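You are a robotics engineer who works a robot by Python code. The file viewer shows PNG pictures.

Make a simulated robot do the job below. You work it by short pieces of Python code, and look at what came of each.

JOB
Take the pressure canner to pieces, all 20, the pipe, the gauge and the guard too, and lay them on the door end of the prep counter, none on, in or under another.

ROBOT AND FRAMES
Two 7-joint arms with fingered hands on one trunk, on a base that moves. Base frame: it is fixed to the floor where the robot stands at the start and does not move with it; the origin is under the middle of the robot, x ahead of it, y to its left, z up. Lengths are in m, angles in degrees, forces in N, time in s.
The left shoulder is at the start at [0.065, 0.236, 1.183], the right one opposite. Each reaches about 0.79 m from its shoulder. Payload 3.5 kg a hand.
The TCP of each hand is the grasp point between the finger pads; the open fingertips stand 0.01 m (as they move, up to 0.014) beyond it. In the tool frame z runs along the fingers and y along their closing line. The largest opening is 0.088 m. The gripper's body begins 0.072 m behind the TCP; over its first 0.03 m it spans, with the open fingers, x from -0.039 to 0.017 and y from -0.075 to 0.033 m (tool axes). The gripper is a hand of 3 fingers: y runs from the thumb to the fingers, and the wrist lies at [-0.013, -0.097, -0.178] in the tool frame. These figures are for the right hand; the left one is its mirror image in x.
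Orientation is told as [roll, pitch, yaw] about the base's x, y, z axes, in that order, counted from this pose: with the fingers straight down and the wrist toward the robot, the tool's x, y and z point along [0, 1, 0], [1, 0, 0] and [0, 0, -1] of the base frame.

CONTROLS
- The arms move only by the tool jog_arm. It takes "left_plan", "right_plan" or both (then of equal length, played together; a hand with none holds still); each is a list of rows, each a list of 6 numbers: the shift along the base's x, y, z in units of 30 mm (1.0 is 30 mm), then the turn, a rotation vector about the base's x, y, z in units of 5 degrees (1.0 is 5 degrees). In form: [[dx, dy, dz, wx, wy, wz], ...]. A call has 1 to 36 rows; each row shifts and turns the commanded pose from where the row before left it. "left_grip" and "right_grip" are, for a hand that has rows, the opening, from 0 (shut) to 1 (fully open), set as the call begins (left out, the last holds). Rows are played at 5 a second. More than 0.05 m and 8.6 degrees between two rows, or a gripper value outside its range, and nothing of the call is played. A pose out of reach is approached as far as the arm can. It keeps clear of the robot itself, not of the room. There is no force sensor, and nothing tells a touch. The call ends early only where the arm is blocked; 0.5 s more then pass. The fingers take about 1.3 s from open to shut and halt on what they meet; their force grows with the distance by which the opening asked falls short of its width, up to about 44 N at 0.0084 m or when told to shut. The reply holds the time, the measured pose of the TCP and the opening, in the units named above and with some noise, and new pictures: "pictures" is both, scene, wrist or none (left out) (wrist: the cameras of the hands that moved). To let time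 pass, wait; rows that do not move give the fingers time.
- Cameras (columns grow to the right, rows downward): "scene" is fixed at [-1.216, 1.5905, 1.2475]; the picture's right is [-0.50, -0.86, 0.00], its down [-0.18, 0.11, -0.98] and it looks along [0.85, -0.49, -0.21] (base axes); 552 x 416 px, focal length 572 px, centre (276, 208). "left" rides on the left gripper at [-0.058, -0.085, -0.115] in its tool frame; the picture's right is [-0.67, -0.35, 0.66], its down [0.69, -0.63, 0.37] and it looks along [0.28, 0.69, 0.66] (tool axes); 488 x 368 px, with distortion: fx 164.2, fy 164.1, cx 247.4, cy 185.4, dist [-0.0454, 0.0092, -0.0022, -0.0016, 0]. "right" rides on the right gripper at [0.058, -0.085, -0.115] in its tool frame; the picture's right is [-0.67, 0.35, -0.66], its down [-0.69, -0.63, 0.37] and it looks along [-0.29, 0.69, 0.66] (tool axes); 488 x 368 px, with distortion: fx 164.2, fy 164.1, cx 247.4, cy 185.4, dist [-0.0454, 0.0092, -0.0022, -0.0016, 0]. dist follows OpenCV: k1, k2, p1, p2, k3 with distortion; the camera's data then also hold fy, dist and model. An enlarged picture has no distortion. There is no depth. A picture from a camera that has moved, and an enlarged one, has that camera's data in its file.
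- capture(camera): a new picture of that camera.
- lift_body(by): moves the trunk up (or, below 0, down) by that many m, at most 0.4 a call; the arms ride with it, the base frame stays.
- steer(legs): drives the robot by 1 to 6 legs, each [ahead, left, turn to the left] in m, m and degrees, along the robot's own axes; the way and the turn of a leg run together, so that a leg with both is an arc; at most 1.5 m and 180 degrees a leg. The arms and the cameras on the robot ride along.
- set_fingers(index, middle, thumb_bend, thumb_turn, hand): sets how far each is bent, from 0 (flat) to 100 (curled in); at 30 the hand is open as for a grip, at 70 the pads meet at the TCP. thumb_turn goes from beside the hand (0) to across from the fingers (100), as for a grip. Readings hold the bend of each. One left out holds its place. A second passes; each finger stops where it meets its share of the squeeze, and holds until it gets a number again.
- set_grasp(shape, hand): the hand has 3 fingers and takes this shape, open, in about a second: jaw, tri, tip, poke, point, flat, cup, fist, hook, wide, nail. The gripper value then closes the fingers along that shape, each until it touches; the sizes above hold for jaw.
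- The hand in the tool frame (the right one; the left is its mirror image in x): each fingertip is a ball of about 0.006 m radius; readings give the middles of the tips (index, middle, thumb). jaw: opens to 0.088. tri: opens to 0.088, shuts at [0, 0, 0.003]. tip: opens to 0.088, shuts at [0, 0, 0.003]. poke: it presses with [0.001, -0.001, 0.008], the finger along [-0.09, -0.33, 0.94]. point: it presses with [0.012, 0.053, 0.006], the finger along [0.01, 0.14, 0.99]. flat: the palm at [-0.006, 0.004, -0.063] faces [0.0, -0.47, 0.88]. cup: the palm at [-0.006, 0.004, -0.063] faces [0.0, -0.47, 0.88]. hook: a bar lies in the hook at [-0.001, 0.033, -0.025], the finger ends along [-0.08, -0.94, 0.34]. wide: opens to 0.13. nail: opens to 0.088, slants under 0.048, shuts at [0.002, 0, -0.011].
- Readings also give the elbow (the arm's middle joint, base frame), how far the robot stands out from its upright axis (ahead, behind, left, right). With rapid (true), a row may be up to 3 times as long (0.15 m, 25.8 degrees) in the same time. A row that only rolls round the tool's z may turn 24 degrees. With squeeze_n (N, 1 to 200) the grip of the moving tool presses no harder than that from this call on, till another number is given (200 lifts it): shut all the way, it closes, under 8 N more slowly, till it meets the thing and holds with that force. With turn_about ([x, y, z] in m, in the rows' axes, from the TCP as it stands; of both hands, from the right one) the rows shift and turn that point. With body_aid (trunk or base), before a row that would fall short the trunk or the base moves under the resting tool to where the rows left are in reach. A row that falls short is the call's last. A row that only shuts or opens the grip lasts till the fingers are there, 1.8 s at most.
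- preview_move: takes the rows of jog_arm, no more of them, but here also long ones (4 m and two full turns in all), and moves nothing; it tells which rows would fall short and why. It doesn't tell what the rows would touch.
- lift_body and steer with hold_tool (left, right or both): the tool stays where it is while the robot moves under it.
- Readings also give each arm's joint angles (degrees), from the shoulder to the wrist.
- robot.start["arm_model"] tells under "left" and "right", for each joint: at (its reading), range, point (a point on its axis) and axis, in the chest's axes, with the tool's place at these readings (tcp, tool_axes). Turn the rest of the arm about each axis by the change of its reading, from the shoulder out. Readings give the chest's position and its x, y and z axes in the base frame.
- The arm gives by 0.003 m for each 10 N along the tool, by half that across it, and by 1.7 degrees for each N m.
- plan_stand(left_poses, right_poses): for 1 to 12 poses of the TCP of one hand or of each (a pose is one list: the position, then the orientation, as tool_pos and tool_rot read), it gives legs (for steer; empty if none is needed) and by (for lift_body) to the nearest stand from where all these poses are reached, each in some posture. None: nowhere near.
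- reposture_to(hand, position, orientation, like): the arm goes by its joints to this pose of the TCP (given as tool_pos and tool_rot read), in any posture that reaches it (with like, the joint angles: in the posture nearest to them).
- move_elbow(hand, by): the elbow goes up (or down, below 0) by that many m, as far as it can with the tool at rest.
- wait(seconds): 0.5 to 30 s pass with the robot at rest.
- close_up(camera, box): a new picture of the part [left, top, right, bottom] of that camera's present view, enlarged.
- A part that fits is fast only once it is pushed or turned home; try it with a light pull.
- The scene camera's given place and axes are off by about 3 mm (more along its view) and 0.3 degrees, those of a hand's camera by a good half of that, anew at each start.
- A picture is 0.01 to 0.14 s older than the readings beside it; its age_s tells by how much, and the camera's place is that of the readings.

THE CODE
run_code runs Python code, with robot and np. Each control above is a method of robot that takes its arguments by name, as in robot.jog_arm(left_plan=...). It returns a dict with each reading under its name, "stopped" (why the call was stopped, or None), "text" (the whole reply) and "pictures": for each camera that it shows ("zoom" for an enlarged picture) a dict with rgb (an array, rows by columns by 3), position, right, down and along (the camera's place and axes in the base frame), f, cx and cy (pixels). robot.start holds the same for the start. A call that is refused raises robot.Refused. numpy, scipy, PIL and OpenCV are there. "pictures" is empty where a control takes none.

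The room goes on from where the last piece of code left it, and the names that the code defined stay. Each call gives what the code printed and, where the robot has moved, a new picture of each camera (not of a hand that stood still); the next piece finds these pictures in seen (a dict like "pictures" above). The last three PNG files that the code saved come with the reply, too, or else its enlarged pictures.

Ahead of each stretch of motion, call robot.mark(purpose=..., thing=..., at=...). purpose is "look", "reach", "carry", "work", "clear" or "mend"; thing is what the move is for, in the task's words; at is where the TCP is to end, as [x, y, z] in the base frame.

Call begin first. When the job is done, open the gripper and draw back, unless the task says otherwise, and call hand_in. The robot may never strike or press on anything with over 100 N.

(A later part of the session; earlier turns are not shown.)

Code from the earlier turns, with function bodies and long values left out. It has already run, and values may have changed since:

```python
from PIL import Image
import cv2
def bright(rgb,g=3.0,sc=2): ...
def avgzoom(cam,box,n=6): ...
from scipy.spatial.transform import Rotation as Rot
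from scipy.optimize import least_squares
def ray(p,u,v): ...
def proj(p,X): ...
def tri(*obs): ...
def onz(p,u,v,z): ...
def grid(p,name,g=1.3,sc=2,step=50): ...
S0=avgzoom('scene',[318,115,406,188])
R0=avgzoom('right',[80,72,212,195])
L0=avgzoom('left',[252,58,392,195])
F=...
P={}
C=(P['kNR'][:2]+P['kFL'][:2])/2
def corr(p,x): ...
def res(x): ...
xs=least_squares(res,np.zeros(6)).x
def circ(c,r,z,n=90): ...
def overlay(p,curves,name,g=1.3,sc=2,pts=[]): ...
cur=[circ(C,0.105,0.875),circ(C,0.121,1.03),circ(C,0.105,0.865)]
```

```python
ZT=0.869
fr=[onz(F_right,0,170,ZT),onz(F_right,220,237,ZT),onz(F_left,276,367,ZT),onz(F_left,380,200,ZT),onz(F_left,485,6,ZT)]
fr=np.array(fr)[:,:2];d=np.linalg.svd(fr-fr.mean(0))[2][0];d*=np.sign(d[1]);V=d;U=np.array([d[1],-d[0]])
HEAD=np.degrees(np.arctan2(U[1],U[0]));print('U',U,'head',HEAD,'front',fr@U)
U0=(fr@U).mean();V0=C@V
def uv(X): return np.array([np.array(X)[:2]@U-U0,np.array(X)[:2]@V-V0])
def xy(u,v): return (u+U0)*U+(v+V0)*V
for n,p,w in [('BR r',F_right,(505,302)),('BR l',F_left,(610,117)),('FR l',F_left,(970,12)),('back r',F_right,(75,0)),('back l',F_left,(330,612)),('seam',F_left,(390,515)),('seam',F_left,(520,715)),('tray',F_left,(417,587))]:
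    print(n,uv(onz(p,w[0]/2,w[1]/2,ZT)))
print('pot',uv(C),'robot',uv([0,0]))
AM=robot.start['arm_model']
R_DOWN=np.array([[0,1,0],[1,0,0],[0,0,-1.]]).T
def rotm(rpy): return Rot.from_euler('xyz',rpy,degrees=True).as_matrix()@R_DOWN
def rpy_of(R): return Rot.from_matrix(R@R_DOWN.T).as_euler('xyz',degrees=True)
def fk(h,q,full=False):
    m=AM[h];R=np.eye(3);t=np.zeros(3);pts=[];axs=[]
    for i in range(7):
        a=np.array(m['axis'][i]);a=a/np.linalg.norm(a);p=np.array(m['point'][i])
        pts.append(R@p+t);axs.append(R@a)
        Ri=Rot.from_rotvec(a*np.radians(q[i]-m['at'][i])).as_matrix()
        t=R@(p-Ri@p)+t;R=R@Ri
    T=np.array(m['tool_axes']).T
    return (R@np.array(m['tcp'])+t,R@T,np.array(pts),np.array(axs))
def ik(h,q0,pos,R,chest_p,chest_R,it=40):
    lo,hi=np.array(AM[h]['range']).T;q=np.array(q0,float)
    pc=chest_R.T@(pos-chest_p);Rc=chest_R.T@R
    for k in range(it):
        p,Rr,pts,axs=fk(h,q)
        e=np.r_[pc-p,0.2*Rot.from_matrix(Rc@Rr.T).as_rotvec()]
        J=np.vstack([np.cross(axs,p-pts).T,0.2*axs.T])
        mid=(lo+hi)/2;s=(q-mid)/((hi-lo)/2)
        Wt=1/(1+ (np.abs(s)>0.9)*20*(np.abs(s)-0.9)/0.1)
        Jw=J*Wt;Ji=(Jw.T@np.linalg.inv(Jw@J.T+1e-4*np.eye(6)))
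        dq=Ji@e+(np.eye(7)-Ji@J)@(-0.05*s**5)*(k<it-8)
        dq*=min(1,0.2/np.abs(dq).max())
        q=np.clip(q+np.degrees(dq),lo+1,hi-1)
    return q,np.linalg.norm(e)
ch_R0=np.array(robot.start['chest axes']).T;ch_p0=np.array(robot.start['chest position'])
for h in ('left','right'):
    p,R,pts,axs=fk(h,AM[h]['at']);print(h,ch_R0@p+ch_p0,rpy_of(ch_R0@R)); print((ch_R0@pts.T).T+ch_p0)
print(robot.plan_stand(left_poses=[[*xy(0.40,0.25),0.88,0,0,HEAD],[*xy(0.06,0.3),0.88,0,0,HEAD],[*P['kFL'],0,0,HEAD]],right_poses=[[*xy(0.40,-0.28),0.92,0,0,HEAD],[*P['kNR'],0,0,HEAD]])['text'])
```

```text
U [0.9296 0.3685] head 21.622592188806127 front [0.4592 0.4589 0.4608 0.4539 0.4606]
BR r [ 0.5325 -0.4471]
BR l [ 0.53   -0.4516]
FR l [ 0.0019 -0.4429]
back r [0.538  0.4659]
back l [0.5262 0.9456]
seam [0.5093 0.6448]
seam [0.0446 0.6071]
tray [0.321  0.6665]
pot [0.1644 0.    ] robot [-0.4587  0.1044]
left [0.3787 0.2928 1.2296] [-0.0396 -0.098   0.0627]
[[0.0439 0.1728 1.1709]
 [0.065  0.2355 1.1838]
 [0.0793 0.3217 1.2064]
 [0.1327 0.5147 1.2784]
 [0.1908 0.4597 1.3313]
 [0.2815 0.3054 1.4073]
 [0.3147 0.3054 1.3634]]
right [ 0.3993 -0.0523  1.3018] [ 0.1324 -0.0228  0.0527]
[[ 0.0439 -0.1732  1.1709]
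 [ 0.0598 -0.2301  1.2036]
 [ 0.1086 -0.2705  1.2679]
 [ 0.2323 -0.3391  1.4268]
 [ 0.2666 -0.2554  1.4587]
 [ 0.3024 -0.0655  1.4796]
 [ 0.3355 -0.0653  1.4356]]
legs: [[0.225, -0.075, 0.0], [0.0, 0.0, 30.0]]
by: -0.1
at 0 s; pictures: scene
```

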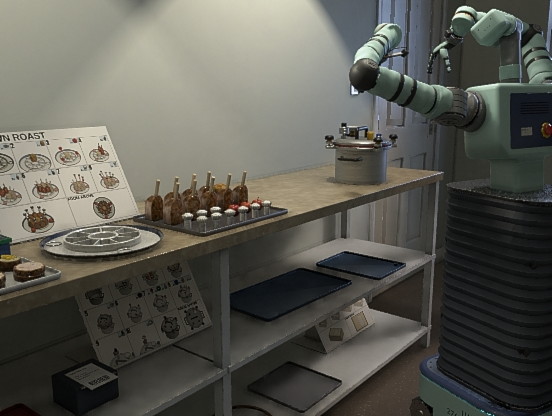

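```python
P['kFR']=np.r_[2*C-P['kNL'][:2],1.053]
def chest_for(u,v,head,dz):
    Rz=Rot.from_euler('z',head,degrees=True).as_matrix()
    return np.r_[xy(u,v),0]+Rz@(ch_p0*[1,0,1])+[0,0,dz],Rz@ch_R0
def yawrange(h,pos,cp,cR,q0=None,y0=HEAD):
    q,e=ik(h,AM[h]['at'] if q0 is None else q0,pos,rotm([0,0,y0]),cp,cR,80)
    if e>0.002: return None,round(e,3)
    out=[]
    for sg in (-1,1):
        qq=q.copy();y=y0
        while abs(y-y0)<200:
            q2,e=ik(h,qq,pos,rotm([0,0,y+sg*10]),cp,cR,20)
            if e>0.002: break
            qq=q2;y+=sg*10
        out.append(round(y-HEAD))
    return out,np.round(q)
import time;t=time.time()
for dz in (0,0.1):
    cp,cR=chest_for(-0.31,0.0,HEAD,dz)
    print('dz',dz)
    for h,ks in (('left',['reg','kNL','kFL']),('right',['gauge','kNR','kFR'])):
        for k in ks: print(h,k,uv(P[k]),yawrange(h,P[k],cp,cR))
    for h,w in (('left',(0.39,0.25,0.875)),('left',(0.06,0.25,0.875)),('left',(0.42,0.0,0.98)),('right',(0.39,-0.28,0.93)),('right',(0.06,-0.3,0.875))):
        print(h,w,yawrange(h,np.r_[xy(*w[:2]),w[2]],cp,cR))
print(time.time()-t)
print(tri((F_right,210/2,620/2),(F_left,852/2,565/2)))
for z in (0.1,0.2,0.25): print(onz(F_right,105,310,z),onz(F_right,38,274,z),onz(F_left,426,282,z),onz(F_right,75,285,z))
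```

```text
dz 0
left reg [0.2145 0.0544] ([-130, 80], array([  97.,   47.,  -65.,  104.,   99., -108.,  111.]))
left kNL [0.0516 0.0706] ([-150, 80], array([ 105.,   54.,  -78.,  141.,  104., -112.,  148.]))
left kFL [0.2523 0.098 ] ([-130, 90], array([  83.,   47.,  -57.,  100.,   88., -105.,  100.]))
right gauge [ 0.2301 -0.0349] ([-110, 40], array([ 121.,   44., -101.,   99., -122.,   75., -116.]))
right kNR [ 0.0766 -0.098 ] ([-200, 60], array([ 123.,   60., -101.,  139., -136.,   85.,  -94.]))
right kFR [ 0.2773 -0.0706] ([-100, 30], array([ 115.,   45., -102.,   91., -122.,   68., -121.]))
left (0.39, 0.25, 0.875) ([-40, 50], array([ 65.,  35., -44.,  51.,  64., -64.,  43.]))
left (0.06, 0.25, 0.875) ([-200, 90], array([ 11.,  58., -24., 140.,  55., -98.,  86.]))
left (0.42, 0.0, 0.98) (None, np.float64(0.017))
right (0.39, -0.28, 0.93) ([-60, 0], array([  93.,   49., -106.,   56.,  -97.,   40., -156.]))
right (0.06, -0.3, 0.875) (None, np.float64(0.028))
dz 0.1
left reg [0.2145 0.0544] ([-150, 80], array([  81.,   42.,  -64.,  106.,   83., -107.,  112.]))
left kNL [0.0516 0.0706] ([-190, 10], array([  82.,   46.,  -79.,  140.,   86., -123.,  152.]))
left kFL [0.2523 0.098 ] ([-140, 90], array([ 69.,  42., -56.,  99.,  71., -99.,  97.]))
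right gauge [ 0.2301 -0.0349] ([-120, 50], array([ 113.,   39., -107.,  100., -133.,   68., -102.]))
right kNR [ 0.0766 -0.098 ] ([-200, 200], array([ 131.,   40., -130.,  138., -152.,   66.,  -58.]))
right kFR [ 0.2773 -0.0706] ([-100, 40], array([ 106.,   40., -107.,   90., -132.,   61., -108.]))
left (0.39, 0.25, 0.875) ([-10, 30], array([ 66.,  23., -47.,  24.,  63., -42.,  25.]))
left (0.06, 0.25, 0.875) ([-200, 120], array([ 18.,  64., -50., 127.,  32., -76.,  94.]))
left (0.42, 0.0, 0.98) (None, np.float64(0.027))
right (0.39, -0.28, 0.93) ([-50, 0], array([  82.,   39., -105.,   42.,  -93.,   31., -158.]))
right (0.06, -0.3, 0.875) (None, np.float64(0.078))
3.067995071411133
(array([0.4585, 0.3048, 3.4339]), [0.0253, 0.0253])
[ 0.2096 -0.184   0.1   ] [0.2138 0.1727 0.1   ] [0.2153 0.1914 0.1   ] [0.2402 0.0176 0.1   ]
[ 0.2179 -0.1694  0.2   ] [0.2217 0.1601 0.2   ] [0.2218 0.1949 0.2   ] [0.2461 0.0168 0.2   ]
[ 0.222  -0.1621  0.25  ] [0.2256 0.1538 0.25  ] [0.225  0.1967 0.25  ] [0.249  0.0164 0.25  ]
at 0 s; pictures: none, as the robot has not moved
```

```python
print('side wall',uv(onz(F_right,292,240,0)),uv(onz(F_right,297,360,0)))
STAND=xy(-0.31,0.0);th=np.radians(HEAD)
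d=STAND-np.array(robot.start['robot x, y, heading'][:2])
v=Rot.from_euler('z',-th/2).as_matrix()[:2,:2]@d*(th/2)/np.sin(th/2)
print(STAND,v)
Rz=Rot.from_euler('z',th).as_matrix()
atL=Rz@np.array(robot.start['left_tool_pos'])+np.r_[STAND,0]
robot.mark(purpose='reach',thing='pressure canner',at=[round(float(t),3) for t in atL])
r=robot.steer(legs=[[float(v[0]),float(v[1]),float(HEAD)]])
print(r['text']);last=r
```

```text
side wall [ 0.4955 -2.0231] [-0.7753 -2.0016]
[ 0.1767 -0.0422] [ 0.164  -0.0752]
time_s: 2.1
left_tool_pos: [0.4243, 0.3684, 1.2272]
left_tool_rot: [-0.1, 0.1, 21.2]
left_opening: 0.0874
left_shape: jaw
left_bend: [30.0, 30.0, 30.0, 97.0]
left_fingertips: [[-0.0052, 0.0485, 0.0015], [0.0085, 0.0496, 0.0026], [-0.0005, -0.0507, 0.0013]]
left_joint angles: [78.3, 99.6, -26.2, 125.8, 135.4, -112.1, 89.3]
left_elbow: [0.1139, 0.4877, 1.2797]
right_tool_pos: [0.569, 0.0539, 1.2981]
right_tool_rot: [0.0, 0.2, 21.2]
right_opening: 0.0877
right_shape: jaw
right_bend: [30.0, 30.0, 30.0, 97.0]
right_fingertips: [[0.0048, 0.0488, 0.0018], [-0.0098, 0.0498, 0.0031], [0.0002, -0.0496, 0.0012]]
right_joint angles: [142.8, 58.1, -83.3, 105.1, -109.9, 107.4, -136.5]
right_elbow: [0.5107, -0.2743, 1.427]
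trunk travel left (down, up): [-0.25, 0.205]
robot x, y, heading: [0.1765, -0.0457, 21.3]
stands out: [0.467, 0.246, 0.583, 0.396]
chest position: [0.1803, -0.039, 1.1737]
chest axes: [[0.9266, 0.3581, -0.115], [-0.3606, 0.9327, -0.0007], [0.107, 0.0421, 0.9934]]
at 2 s; pictures: scene, right, left
```

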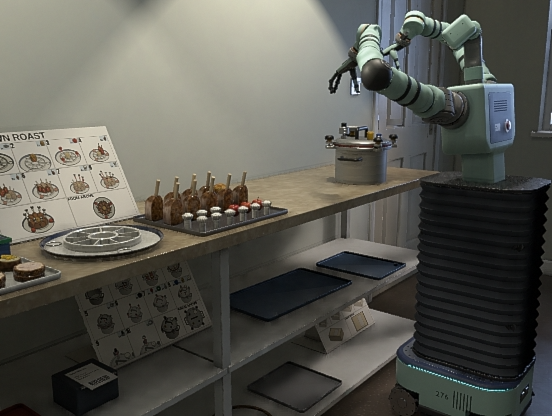

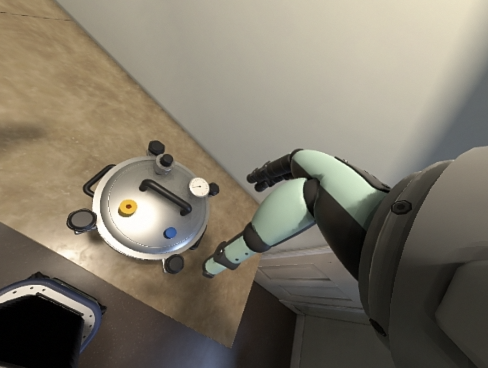

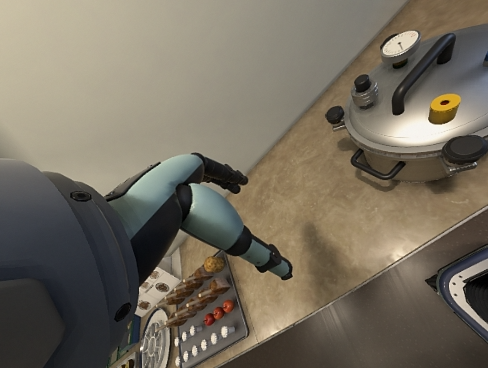

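```python
R1=avgzoom('right',[62,135,228,280],4);L1=avgzoom('left',[320,20,488,185],4)
pts=list(P.values())
overlay(R1,[],'o1.png',pts=pts,g=1.2);overlay(L1,[],'o2.png',pts=pts,g=1.2)
Rk=avgzoom('right',[58,195,110,250],4);overlay(Rk,[],'o3.png',pts=pts,g=2.0)
```

```text
at 2 s; pictures: o1.png, o2.png, o3.png
```

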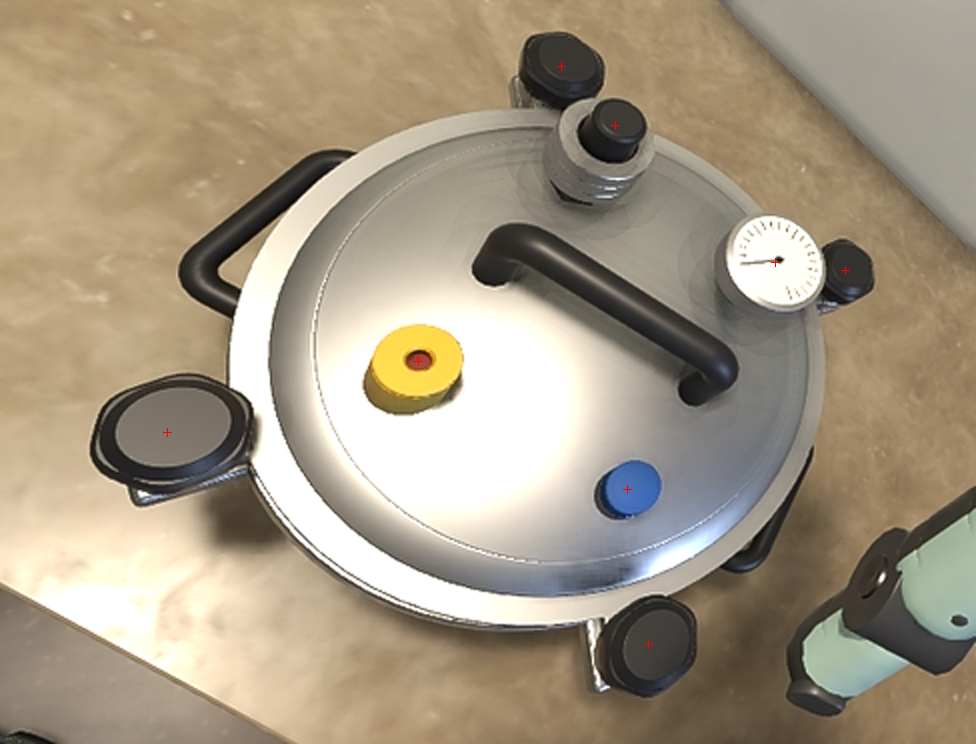

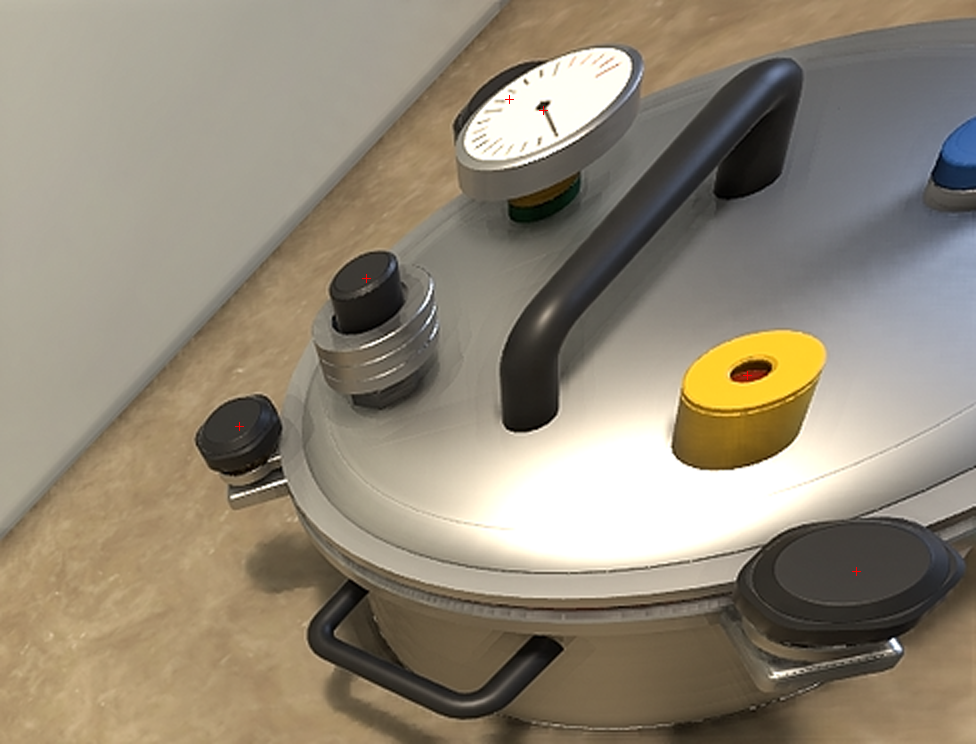

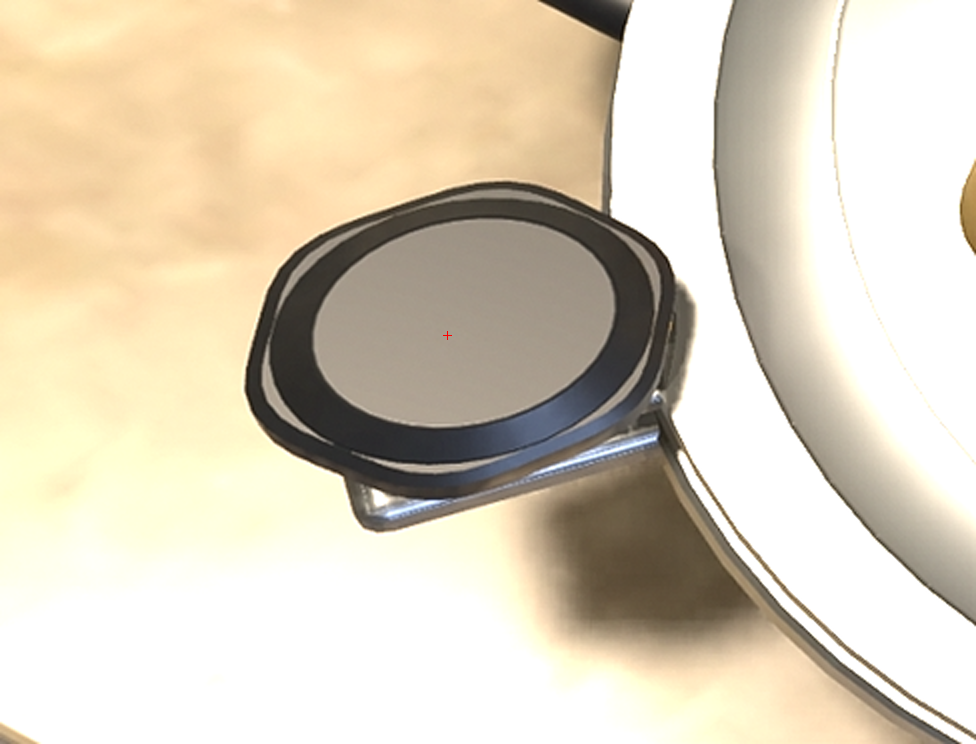

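```python
OBS=[]
for k,(r_,l_,s_) in F.items():
    OBS+= [(k,'right',R0,r_),(k,'left',L0,l_),(k,'scene',S0,s_)]
for k,w in dict(guard=(419,358),gauge=(778,260),cap=(633,486),reg=(619,121),kNL=(173,427),kNR=(652,643),kFL=(563,61),kFR=(850,266)).items(): OBS.append((k,'right',R1,w))
for k,w in dict(guard=(752,368),gauge=(543,106),reg=(365,272),kNL=(853,566),kFL=(235,421)).items(): OBS.append((k,'left',L1,w))
OBS.append(('kFR','right',R0,(815,289)))
CAL={c:np.zeros(6) for c in ('left','right','scene')}
def cal(p,c,x=None):
    x=CAL[c] if x is None else x
    M=np.array([p['right'],p['down'],p['along']]).T
    M2=M@Rot.from_rotvec(x[:3]).as_matrix();q=dict(p)
    q['right'],q['down'],q['along']=M2.T;q['position']=np.array(p['position'])+M@x[3:6];return q
def BA(verbose=True):
    keys=sorted({o[0] for o in OBS});pics=[]
    for o in OBS:
        if not any(o[2] is t for t in pics): pics.append(o[2])
    idx=[next(i for i,t in enumerate(pics) if t is o[2]) for o in OBS]
    cams=['left','right','scene'];nk=len(keys)
    def res(x):
        r=[]
        for (k,c,p,w),i in zip(OBS,idx):
            j=cams.index(c);q=cal(p,c,x[6*j:6*j+6]+x[18+3*nk+6*i:24+3*nk+6*i])
            X=x[18+3*keys.index(k):21+3*keys.index(k)]
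            dist=np.linalg.norm(X-q['position'])
            r+=list((proj(q,X)[0]-((np.array(w)+0.5)/2-0.5))/max(0.8,0.0004*p['f']/dist))
        for j,c in enumerate(cams):
            s=1 if c=='scene' else 0.55
            r+=list(x[6*j:6*j+3]/(0.005*s))+list(x[6*j+3:6*j+6]/(0.003*s))
        for i in range(len(pics)):
            y=x[18+3*nk+6*i:24+3*nk+6*i];r+=list(y[:3]/0.001)+list(y[3:]/0.0004)
        return np.array(r)
    x0=np.r_[np.concatenate([CAL[c] for c in cams]),np.concatenate([P[k] for k in keys]),np.zeros(6*len(pics))]
    s=least_squares(res,x0,x_scale=0.001);x=s.x;cov=np.linalg.inv(s.jac.T@s.jac);sd=np.sqrt(np.diag(cov))
    for j,c in enumerate(cams): CAL[c]=x[6*j:6*j+6];print(c,CAL[c])
    for i,k in enumerate(keys):
        P[k]=x[18+3*i:21+3*i]
        if verbose: print(k,P[k],sd[18+3*i:21+3*i])
    print('rms',np.sqrt(np.mean(s.fun[:2*len(OBS)]**2)),np.abs(s.fun[:2*len(OBS)]).max())
BA()
C=np.mean([P[k][:2] for k in ('kNL','kNR','kFL','kFR')],0);print(C)
Sc=cal(S0,'scene')
def zat(p,c,u,v,r=0):
    # height at which the ray passes the front of a cylinder of radius r about c
    o,d=ray(p,(u+0.5)/2-0.5,(v+0.5)/2-0.5);t=((np.array(c[:2])-o[:2])@d[:2])/(d[:2]@d[:2])-r/np.linalg.norm(d[:2]);return round(float(o[2]+t*d[2]),4)
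print('rings',[zat(Sc,P['reg'],345,v,0.02) for v in (144,170,195,218)],'hex',[zat(Sc,P['reg'],345,v,0.011) for v in (238,266)])
print('gauge',[zat(Sc,P['gauge'],440,v,0.023) for v in (139,188)],[zat(Sc,P['gauge'],440,v,0.011) for v in (231,252)])
print('guard',[zat(Sc,P['guard'],650,v,0.0135) for v in (200,287)])
print('cap',[zat(Sc,P['cap'],745,v,0.011) for v in (217,243)])
print('knob',[zat(Sc,P['kNL'],735,v,0.019) for v in (283,310)],[zat(Sc,P['kNL'],735,v,0.012) for v in (333,358)])
print('lid rim, gasket, flange',[zat(Sc,C,540,v,0.117) for v in (327,351,371,380,409)],'pot foot',zat(Sc,C,540,798,0.103))
print('handle top',zat(Sc,C,555,134))
```

```text
left [ 0.0009 -0.001   0.0014 -0.0014  0.0002  0.0005]
right [-0.0006  0.0014  0.0028  0.0008  0.0011  0.0007]
scene [-0.0003 -0.0041 -0.0013  0.0016  0.0004  0.0007]
cap [0.5964 0.0652 1.0552] [0.0016 0.0014 0.0018]
gauge [0.6966 0.1235 1.0798] [0.0018 0.0014 0.0017]
guard [0.5521 0.145  1.0684] [0.0014 0.0012 0.0017]
kFL [0.6693 0.2577 1.0507] [0.0016 0.0013 0.0017]
kFR [0.753  0.1073 1.0545] [0.0043 0.0017 0.0043]
kNL [0.49   0.1569 1.0508] [0.0013 0.0012 0.0017]
kNR [0.5744 0.0079 1.0515] [0.0016 0.0015 0.0019]
reg [0.6493 0.2019 1.1007] [0.0016 0.0013 0.0016]
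rms 0.6291350866136378 1.4337180287392925
[0.6217 0.1325]
rings [1.0829, 1.0739, 1.0652, 1.0572] hex [1.0495, 1.0397]
gauge [1.0792, 1.0616] [1.0451, 1.0375]
guard [1.0675, 1.0378]
cap [1.055, 1.0459]
knob [1.0452, 1.0363] [1.0279, 1.0196]
lid rim, gasket, flange [1.0276, 1.0195, 1.0128, 1.0097, 0.9999] pot foot 0.864
handle top 1.0843
at 2 s; pictures: none, as the robot has not moved
```

```python
from scipy.spatial.transform import Slerp
CMD={h:(np.array(last[h+'_tool_pos']),rotm(last[h+'_tool_rot'])) for h in ('left','right')}
def meas(h): return np.array(last[h+'_tool_pos']),rotm(last[h+'_tool_rot'])
def toR(o): return rotm([0,0,o]) if np.isscalar(o) else (rotm(o) if np.ndim(o)==1 else o)
def path(h,wps,start=None):
    # wps: (pos, orientation or None, step in m, [corner radius]) ; gives poses per row
    p0,R0_=CMD[h] if start is None else start
    Ps=[np.array(p0,float)];Rs=[R0_];st=[];rad=[];ast=[]
    for w in wps:
        Ps.append(np.array(w[0],float));Rs.append(Rs[-1] if w[1] is None else toR(w[1]));st.append(w[2]);rad.append(w[3] if len(w)>3 else 0);ast.append(w[4] if len(w)>4 else 8.0)
    out=[];n=len(wps);dur=[]
    for i in range(n):
        ang=np.degrees(Rot.from_matrix(Rs[i+1]@Rs[i].T).magnitude())
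        dur.append(max(np.linalg.norm(Ps[i+1]-Ps[i])/st[i],ang/ast[i],1e-6))
    # groups of segments joined by rounded corners
    i=0
    while i<n:
        j=i
        while j<n-1 and rad[j]>0: j+=1
        T=np.r_[0,np.cumsum(dur[i:j+1])];N=max(1,int(np.ceil(T[-1]-1e-6)))
        sl=Slerp(T,Rot.from_matrix(Rs[i:j+2]));PP=np.array(Ps[i:j+2])
        lin=lambda t: np.array([np.interp(t,T,PP[:,k]) for k in range(3)])
        for t in np.linspace(0,T[-1],N+1)[1:]:
            t=min(t,T[-1]);p=lin(t)
            for c in range(1,len(T)-1):
                La=np.linalg.norm(PP[c]-PP[c-1]);Lb=np.linalg.norm(PP[c+1]-PP[c])
                if La<1e-6 or Lb<1e-6: continue
                ta=min(rad[i+c-1]/La,0.5)*(T[c]-T[c-1]);tb=min(rad[i+c-1]/Lb,0.5)*(T[c+1]-T[c])
                if T[c]-ta<t<T[c]+tb:
                    s=(t-T[c]+ta)/(ta+tb);p=(1-s)**2*lin(T[c]-ta)+2*s*(1-s)*PP[c]+s*s*lin(T[c]+tb)
            out.append((p,sl(t).as_matrix()))
        i=j+1
    return out
def rows_of(h,poses):
    p,R=CMD[h];rows=[]
    for q,S in poses:
        rows.append([float(t) for t in np.r_[(q-p)/0.03,np.degrees(Rot.from_matrix(S@R.T).as_rotvec())/5]]);p,R=q,S
    return rows
def show(h):
    p,R=meas(h);e=(p-CMD[h][0])*1000;er=np.degrees(Rot.from_matrix(R@CMD[h][1].T).as_rotvec())
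    print(f"t={last['time_s']} {h} pos {p} rot {last[h+'_tool_rot']} err mm {np.round(e,1)} deg {np.round(er,1)} open {last[h+'_opening']} tips {last[h+'_fingertips']} q {last[h+'_joint angles']} stop {last['stopped']}")
def go(h,wps,grip=None,sq=None,quiet=False,**kw):
    global last
    poses=path(h,wps)
    while poses:
        ch,poses=poses[:36],poses[36:]
        a={h+'_plan':rows_of(h,ch)}
        if grip is not None: a[h+'_grip']=float(np.clip(grip/0.088,0,1))
        if sq is not None: a['squeeze_n']=sq
        last=robot.jog_arm(**a,**kw);CMD[h]=ch[-1]
        if last['stopped'] or np.linalg.norm(meas(h)[0]-CMD[h][0])>0.008:
            print(last['text']);CMD[h]=meas(h);raise RuntimeError('move fell short')
    if not quiet: show(h)
    return last
def gripto(h,w,sq=None,**kw): return go(h,[(CMD[h][0],None,0.01)],grip=w,sq=sq,**kw)
def prev(h,wps):
    r=robot.preview_move(**{h+'_plan':rows_of(h,path(h,wps))[:36]});print(r['text'])
def mark(purpose,thing,at): robot.mark(purpose=purpose,thing=thing,at=[round(float(t),4) for t in at])
def tipsW(h):
    p,R=meas(h);return np.array(last[h+'_fingertips'])@R.T+p
def box_around(cam,X,half):
    p=robot.capture(camera=cam)['pictures'][cam];u,v=proj(cal(p,cam),X)[0];H,W=p['rgb'].shape[:2]
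    hx,hy=half,half*H/W;u=np.clip(u,hx,W-hx);v=np.clip(v,hy,H-hy)
    return [int(u-hx),int(v-hy),int(u+hx),int(v+hy)]
def look(cam,X,half=60,n=3): return avgzoom(cam,box_around(cam,X,half),n)
Z=np.array([0,0,1.])
def at(k,z): return np.r_[P[k][:2],z]
YL=-25
w=[(at('reg',1.17),YL,0.04,0.03),(at('reg',1.128),YL,0.02)]
prev('left',w)
```

```text
every row is in reach
left fingertips at the last pose, as now bent (base frame): [[0.69, 0.175, 1.128], [0.697, 0.187, 1.127], [0.602, 0.221, 1.129]]
at 2 s; pictures: scene
```

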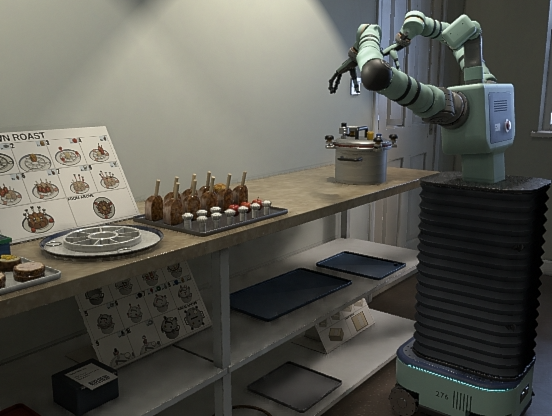

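```python
mark('reach','top weight ring',at('reg',1.075))
go('left',w,grip=0.058)
L2=look('left',at('reg',1.08),70);R2=look('right',at('reg',1.10),50);S2=look('scene',at('reg',1.11),46)
def ringcur(k,r,zs): return [circ(P[k],r,z) for z in zs]
cur=ringcur('reg',0.02,[1.0829,1.0572])+ringcur('reg',0.0095,[1.1007])
tp=list(tipsW('left'))
overlay(cal(L2,'left'),cur,'o1.png',pts=list(P.values())+tp);overlay(cal(R2,'right'),cur,'o2.png',pts=list(P.values())+tp);overlay(cal(S2,'scene'),cur,'o3.png',pts=tp)
```

```text
t=5.1 left pos [0.6471 0.201  1.1306] rot [0.1, 0.0, -25.3] err mm [-2.2 -0.9  2.6] deg [ 0.1 -0.  -0.3] open 0.0587 tips [[-0.0048, 0.0351, 0.0046], [0.0095, 0.0347, 0.0032], [0.0007, -0.035, 0.0033]] q [79.4, 40.7, -34.4, 96.5, 106.2, -106.9, 50.7] stop None
at 5 s; pictures: scene, left, o1.png, o2.png, o3.png
```

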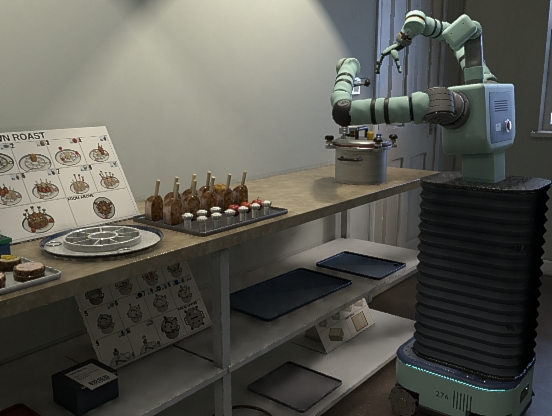

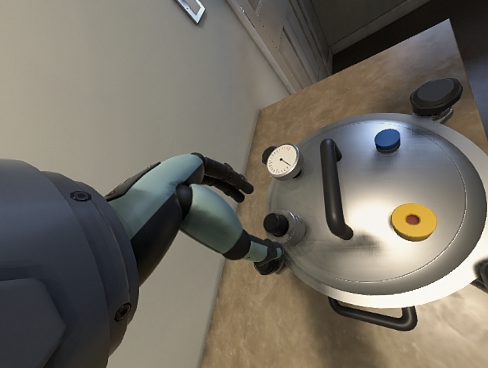

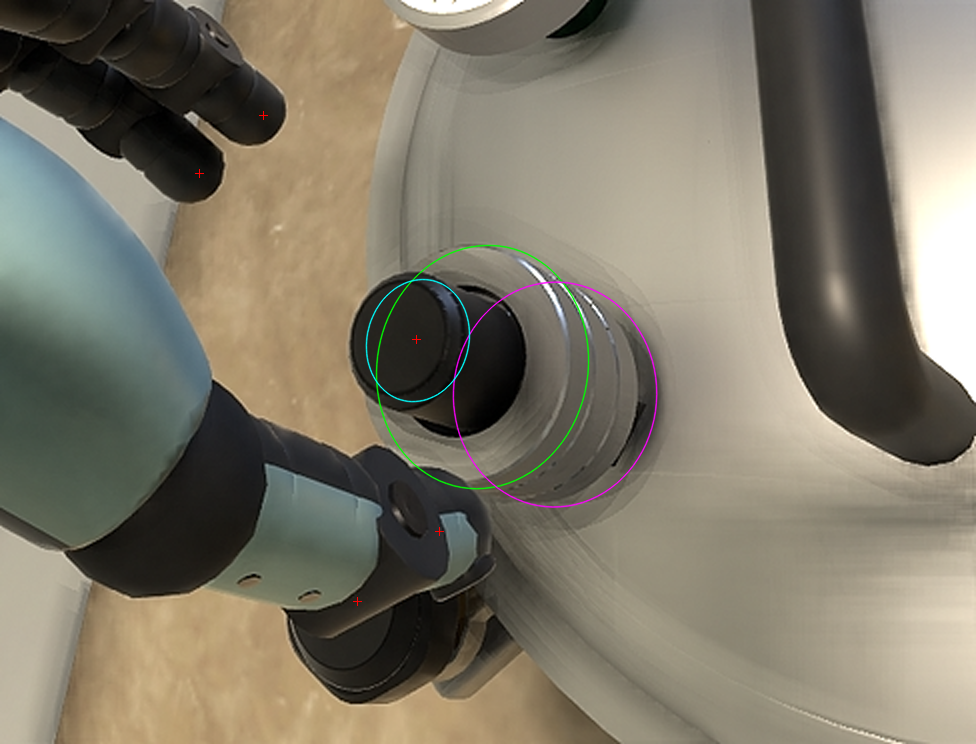

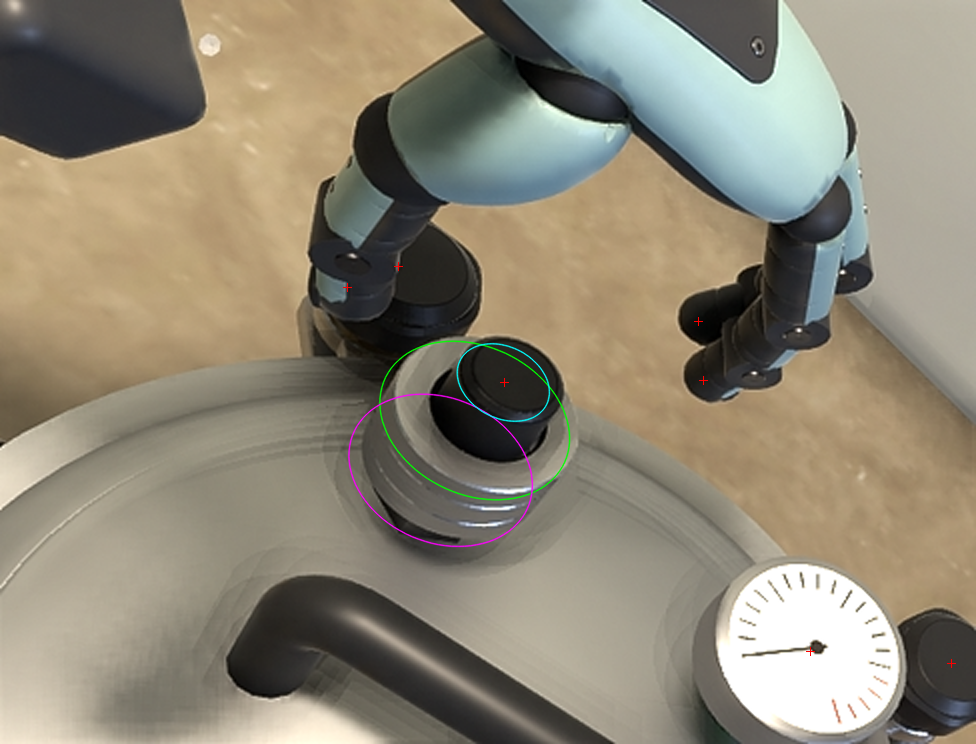

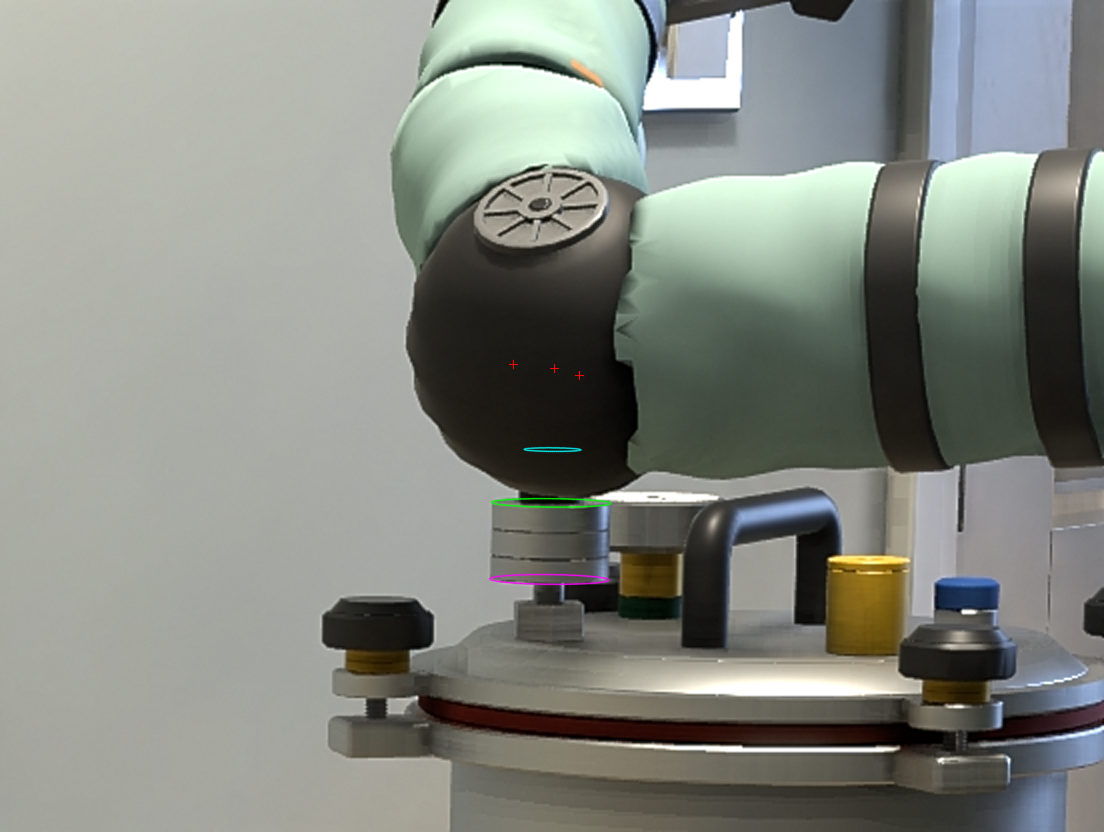

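```python
L2b=avgzoom('left',[250,70,488,250],3)
overlay(cal(L2b,'left'),[],'o1.png',pts=list(P.values()),g=1.4)
R2b=avgzoom('right',[62,135,228,280],3)
overlay(cal(R2b,'right'),[],'o2.png',pts=list(P.values()),g=1.2)
print(R1['position'],R2['position'],R2b['position'],R1['along'],R2['along'],R2b['along']);print(L2['position'],L2b['position'],L2['along'],L2b['along'])
print(last['text'])
```

```text
[0.4684 0.0768 1.4154] [0.4687 0.0762 1.4145] [0.4687 0.0762 1.4145] [ 0.748  -0.016  -0.6636] [ 0.7486 -0.0158 -0.6627] [ 0.7486 -0.0158 -0.6627]
[0.5453 0.1846 1.2466] [0.5453 0.1846 1.2466] [ 0.7495 -0.0355 -0.6611] [ 0.7495 -0.0355 -0.6611]
time_s: 5.1
left_tool_pos: [0.6471, 0.201, 1.1306]
left_tool_rot: [0.1, 0.0, -25.3]
left_opening: 0.0587
left_shape: jaw
left_bend: [43.0, 44.0, 44.0, 99.0]
left_fingertips: [[-0.0048, 0.0351, 0.0046], [0.0095, 0.0347, 0.0032], [0.0007, -0.035, 0.0033]]
left_joint angles: [79.4, 40.7, -34.4, 96.5, 106.2, -106.9, 50.7]
left_elbow: [0.3723, 0.4038, 1.1565]
right_tool_pos: [0.5673, 0.0526, 1.3001]
right_tool_rot: [0.1, 0.2, 21.2]
right_opening: 0.0877
right_shape: jaw
right_bend: [30.0, 30.0, 30.0, 97.0]
right_fingertips: [[0.0048, 0.0488, 0.0018], [-0.0098, 0.0498, 0.0031], [0.0002, -0.0496, 0.0012]]
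right_joint angles: [142.9, 58.1, -83.3, 105.2, -109.9, 107.4, -136.4]
right_elbow: [0.5107, -0.2743, 1.427]
left joints allow a turn about the tool's z of: [80.0, -80.0]
trunk travel left (down, up): [-0.25, 0.205]
robot x, y, heading: [0.1763, -0.0457, 21.3]
stands out: [0.583, 0.246, 0.42, 0.397]
chest position: [0.1799, -0.0406, 1.174]
chest axes: [[0.9266, 0.3582, -0.1146], [-0.3606, 0.9327, -0.0002], [0.1069, 0.0416, 0.9934]]
at 5 s; pictures: o1.png, o2.png
```

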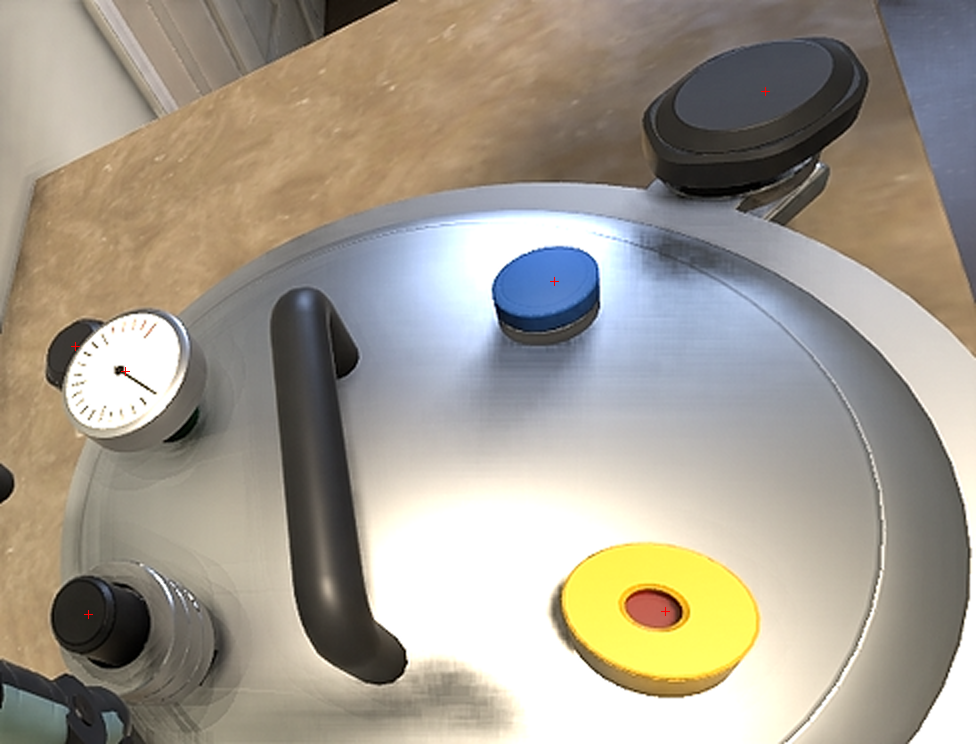

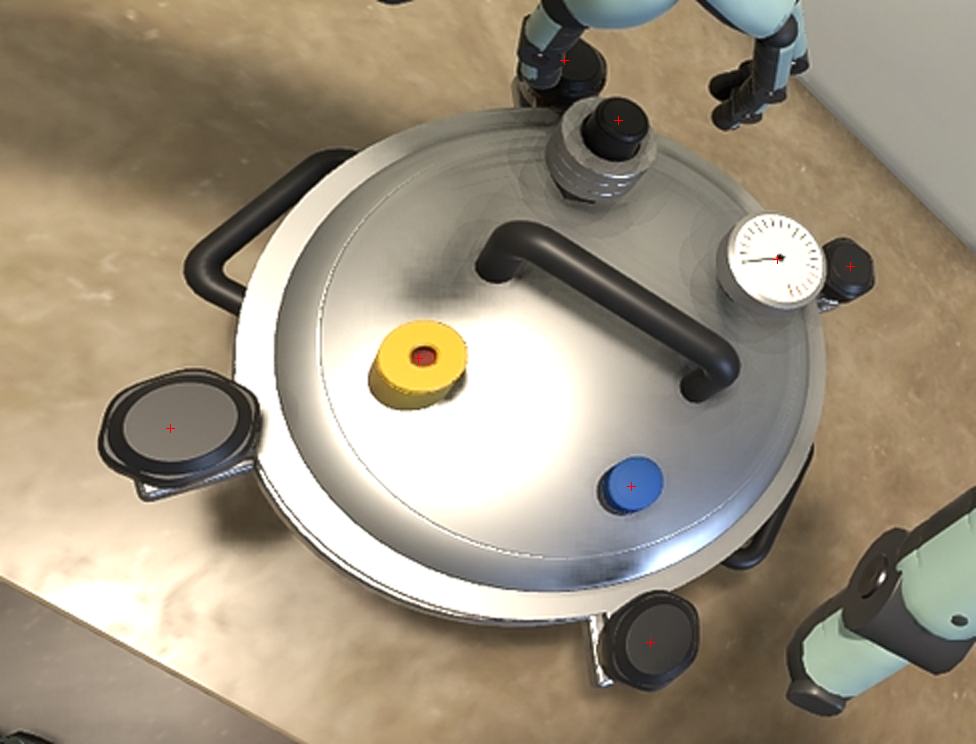

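```python
for k,w_ in dict(guard=(654,607),gauge=(121,370),cap=(545,278),reg=(81,612),kNR=(757,85)).items(): OBS.append((k,'left',L2b,w_))
for k,w_ in dict(guard=(424,355),gauge=(780,258),cap=(635,482),reg=(621,119),kNL=(181,423),kNR=(654,638),kFR=(851,264)).items(): OBS.append((k,'right',R2b,w_))
import inspect
def BA(verbose=True):
    keys=sorted({o[0] for o in OBS});pics=[]
    for o in OBS:
        if not any(o[2] is t for t in pics): pics.append(o[2])
    idx=[next(i for i,t in enumerate(pics) if t is o[2]) for o in OBS]
    cams=['left','right','scene'];nk=len(keys)
    def res(x):
        r=[]
        for (k,c,p,w),i in zip(OBS,idx):
            j=cams.index(c);q=cal(p,c,x[6*j:6*j+6]+x[18+3*nk+6*i:24+3*nk+6*i])
            X=x[18+3*keys.index(k):21+3*keys.index(k)]
            dist=np.linalg.norm(X-q['position'])
            r+=list((proj(q,X)[0]-((np.array(w)+0.5)/2-0.5))/max(0.8,0.0004*p['f']/dist))
        for j,c in enumerate(cams):
            s=1 if c=='scene' else 0.55
            r+=list(x[6*j:6*j+3]/(0.005*s))+list(x[6*j+3:6*j+6]/(0.003*s))
        for i in range(len(pics)):
            y=x[18+3*nk+6*i:24+3*nk+6*i];r+=list(y[:3]/0.0015)+list(y[3:]/0.0008)
        return np.array(r)
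    x0=np.r_[np.concatenate([CAL[c] for c in cams]),np.concatenate([P[k] for k in keys]),np.zeros(6*len(pics))]
    s=least_squares(res,x0,x_scale=0.001);x=s.x;cov=np.linalg.inv(s.jac.T@s.jac);sd=np.sqrt(np.diag(cov))
    for j,c in enumerate(cams): CAL[c]=x[6*j:6*j+6];print(c,CAL[c])
    for i,k in enumerate(keys):
        P[k]=x[18+3*i:21+3*i]
        if verbose: print(k,P[k],sd[18+3*i:21+3*i])
    print('rms',np.sqrt(np.mean(s.fun[:2*len(OBS)]**2)),np.abs(s.fun[:2*len(OBS)]).max())
    print(x[18+3*nk:].reshape(-1,6))
BA()
C=np.mean([P[k][:2] for k in ('kNL','kNR','kFL','kFR')],0);print(C)
Sc=cal(S0,'scene')
print('rings',[zat(Sc,P['reg'],345,v,0.02) for v in (144,170,195,218)],'pot foot',zat(Sc,C,540,798,0.103))
def ortho(p,z,u0,u1,v0,v1,res=0.001):
    us=np.arange(u1,u0,-res);vs=np.arange(v1,v0,-res);VV,UU=np.meshgrid(vs,us)
    X=(UU.ravel()[:,None]+U0)*U+(VV.ravel()[:,None]+V0)*V;X=np.c_[X,np.full(len(X),z)]
    w=proj(p,X).astype(np.float32);w[(X-p['position'])@p['along']<0.02]=-10
    return cv2.remap(p['rgb'].astype(np.float32),w[:,0].reshape(UU.shape),w[:,1].reshape(UU.shape),cv2.INTER_LINEAR)
def hp(a): g=a.mean(2);return cv2.GaussianBlur(g,(0,0),2)-cv2.GaussianBlur(g,(0,0),10)
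FL2=robot.capture(camera='left')['pictures']['left'];FR2=robot.capture(camera='right')['pictures']['right']
def sweep(pa,pb,reg):
    zs=np.arange(0.85,0.89,0.001);sc=[]
    for z in zs:
        a=hp(ortho(pa,z,*reg))[15:-15,15:-15];b=hp(ortho(pb,z,*reg))[15:-15,15:-15];sc.append(np.corrcoef(a.ravel(),b.ravel())[0,1])
    return round(zs[np.argmax(sc)],3),round(max(sc),2)
for reg in [(0.03,0.25,0.22,0.42),(0.25,0.48,0.25,0.5)]:
    print(sweep(cal(F_left,'left'),cal(F_right,'right'),reg),sweep(cal(F_right,'right'),cal(FR2,'right'),reg),sweep(cal(F_left,'left'),cal(FR2,'right'),reg))
print(sweep(cal(F_left,'left'),cal(F_right,'right'),(0.02,0.2,-0.42,-0.25)))
```

```text
left [ 0.0009 -0.0012  0.0009 -0.0006  0.0001  0.0007]
right [-0.0011  0.0012  0.0017  0.0013  0.001   0.0001]
scene [-0.0004 -0.0039 -0.0018  0.0014  0.0007  0.0004]
cap [0.5974 0.0648 1.0549] [0.0013 0.0012 0.0016]
gauge [0.6974 0.1233 1.0793] [0.0015 0.0012 0.0016]
guard [0.5528 0.1448 1.0681] [0.0012 0.0011 0.0015]
kFL [0.6699 0.2576 1.0504] [0.0014 0.0012 0.0016]
kFR [0.7536 0.107  1.0545] [0.0036 0.0014 0.0039]
kNL [0.4907 0.1567 1.0504] [0.0011 0.0011 0.0015]
kNR [0.5751 0.0073 1.0516] [0.0013 0.0012 0.0017]
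reg [0.65   0.2019 1.1005] [0.0014 0.0011 0.0015]
rms 0.5833240335389495 1.3755291006303594
[[ 0.0002  0.0004  0.0002  0.0004 -0.0001  0.0001]
 [ 0.0009 -0.0002 -0.0004 -0.0008 -0.0003 -0.0006]
 [-0.     -0.0003 -0.0002  0.0001  0.0001  0.    ]
 [ 0.0001  0.0008  0.0005  0.0001 -0.0001  0.0009]
 [-0.0005 -0.0002 -0.0002 -0.0001 -0.0001  0.0007]
 [-0.0002  0.0001  0.0008  0.0007  0.0004  0.0001]
 [-0.0006 -0.0009 -0.0002 -0.0002  0.0004 -0.0009]]
[0.6223 0.1321]
rings [1.0827, 1.0736, 1.065, 1.057] pot foot 0.8637
(np.float64(0.85), np.float64(0.12)) (np.float64(0.89), np.float64(0.05)) (np.float64(0.88), np.float64(0.06))
(np.float64(0.88), np.float64(0.01)) (np.float64(0.854), np.float64(0.06)) (np.float64(0.861), np.float64(0.04))
(np.float64(0.866), np.float64(0.22))
at 5 s; pictures: none, as the robot has not moved
```

```python
def resync(h,k=1.0):
    p,R=meas(h);c,S=CMD[h]
    CMD[h]=(c+k*(p-c),S)
resync('left',0.8)
def tcp_for(h,X,yaw,tipz=0.004):
    R=toR(yaw);return np.array(X)-R@np.array([0.002 if h=='left' else -0.002,0,tipz])
g=tcp_for('left',at('reg',1.0795),YL)
go('left',[(g+Z*0.015,YL,0.018,0.01),(g,YL,0.008)])
gripto('left',0.0,sq=8)
print(tipsW('left'))
def two(h,X,half=60,cur=[],pts=[],g=1.4):
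    o='right' if h=='left' else 'left'
    a=look(h,X,half);b=look(o,X,45)
    overlay(cal(a,h),cur,'o1.png',pts=pts,g=g);overlay(cal(b,o),cur,'o2.png',pts=pts,g=g);return a,b
a,b=two('left',at('reg',1.08),pts=list(tipsW('left')))
```

```text
t=6.4 left pos [0.6495 0.2001 1.083 ] rot [0.1, 0.1, -25.3] err mm [ 0.4  0.  -0.5] deg [ 0.1  0.  -0.3] open 0.0587 tips [[-0.0048, 0.0351, 0.0046], [0.0095, 0.0347, 0.0032], [0.0007, -0.035, 0.0033]] q [72.7, 38.6, -34.3, 98.6, 99.3, -103.8, 48.1] stop None
t=7.9 left pos [0.6495 0.2    1.0834] rot [0.1, 0.1, -25.3] err mm [ 0.4 -0.1 -0.1] deg [ 0.1  0.  -0.3] open 0.0339 tips [[-0.0047, 0.0202, 0.0044], [0.0096, 0.022, 0.0035], [-0.0005, -0.0265, 0.0032]] q [72.7, 38.6, -34.3, 98.6, 99.4, -103.8, 48.1] stop None
[[0.6658 0.1871 1.079 ]
 [0.6735 0.1993 1.0799]
 [0.6253 0.2109 1.0802]]
at 8 s; pictures: scene, left, o1.png, o2.png
```

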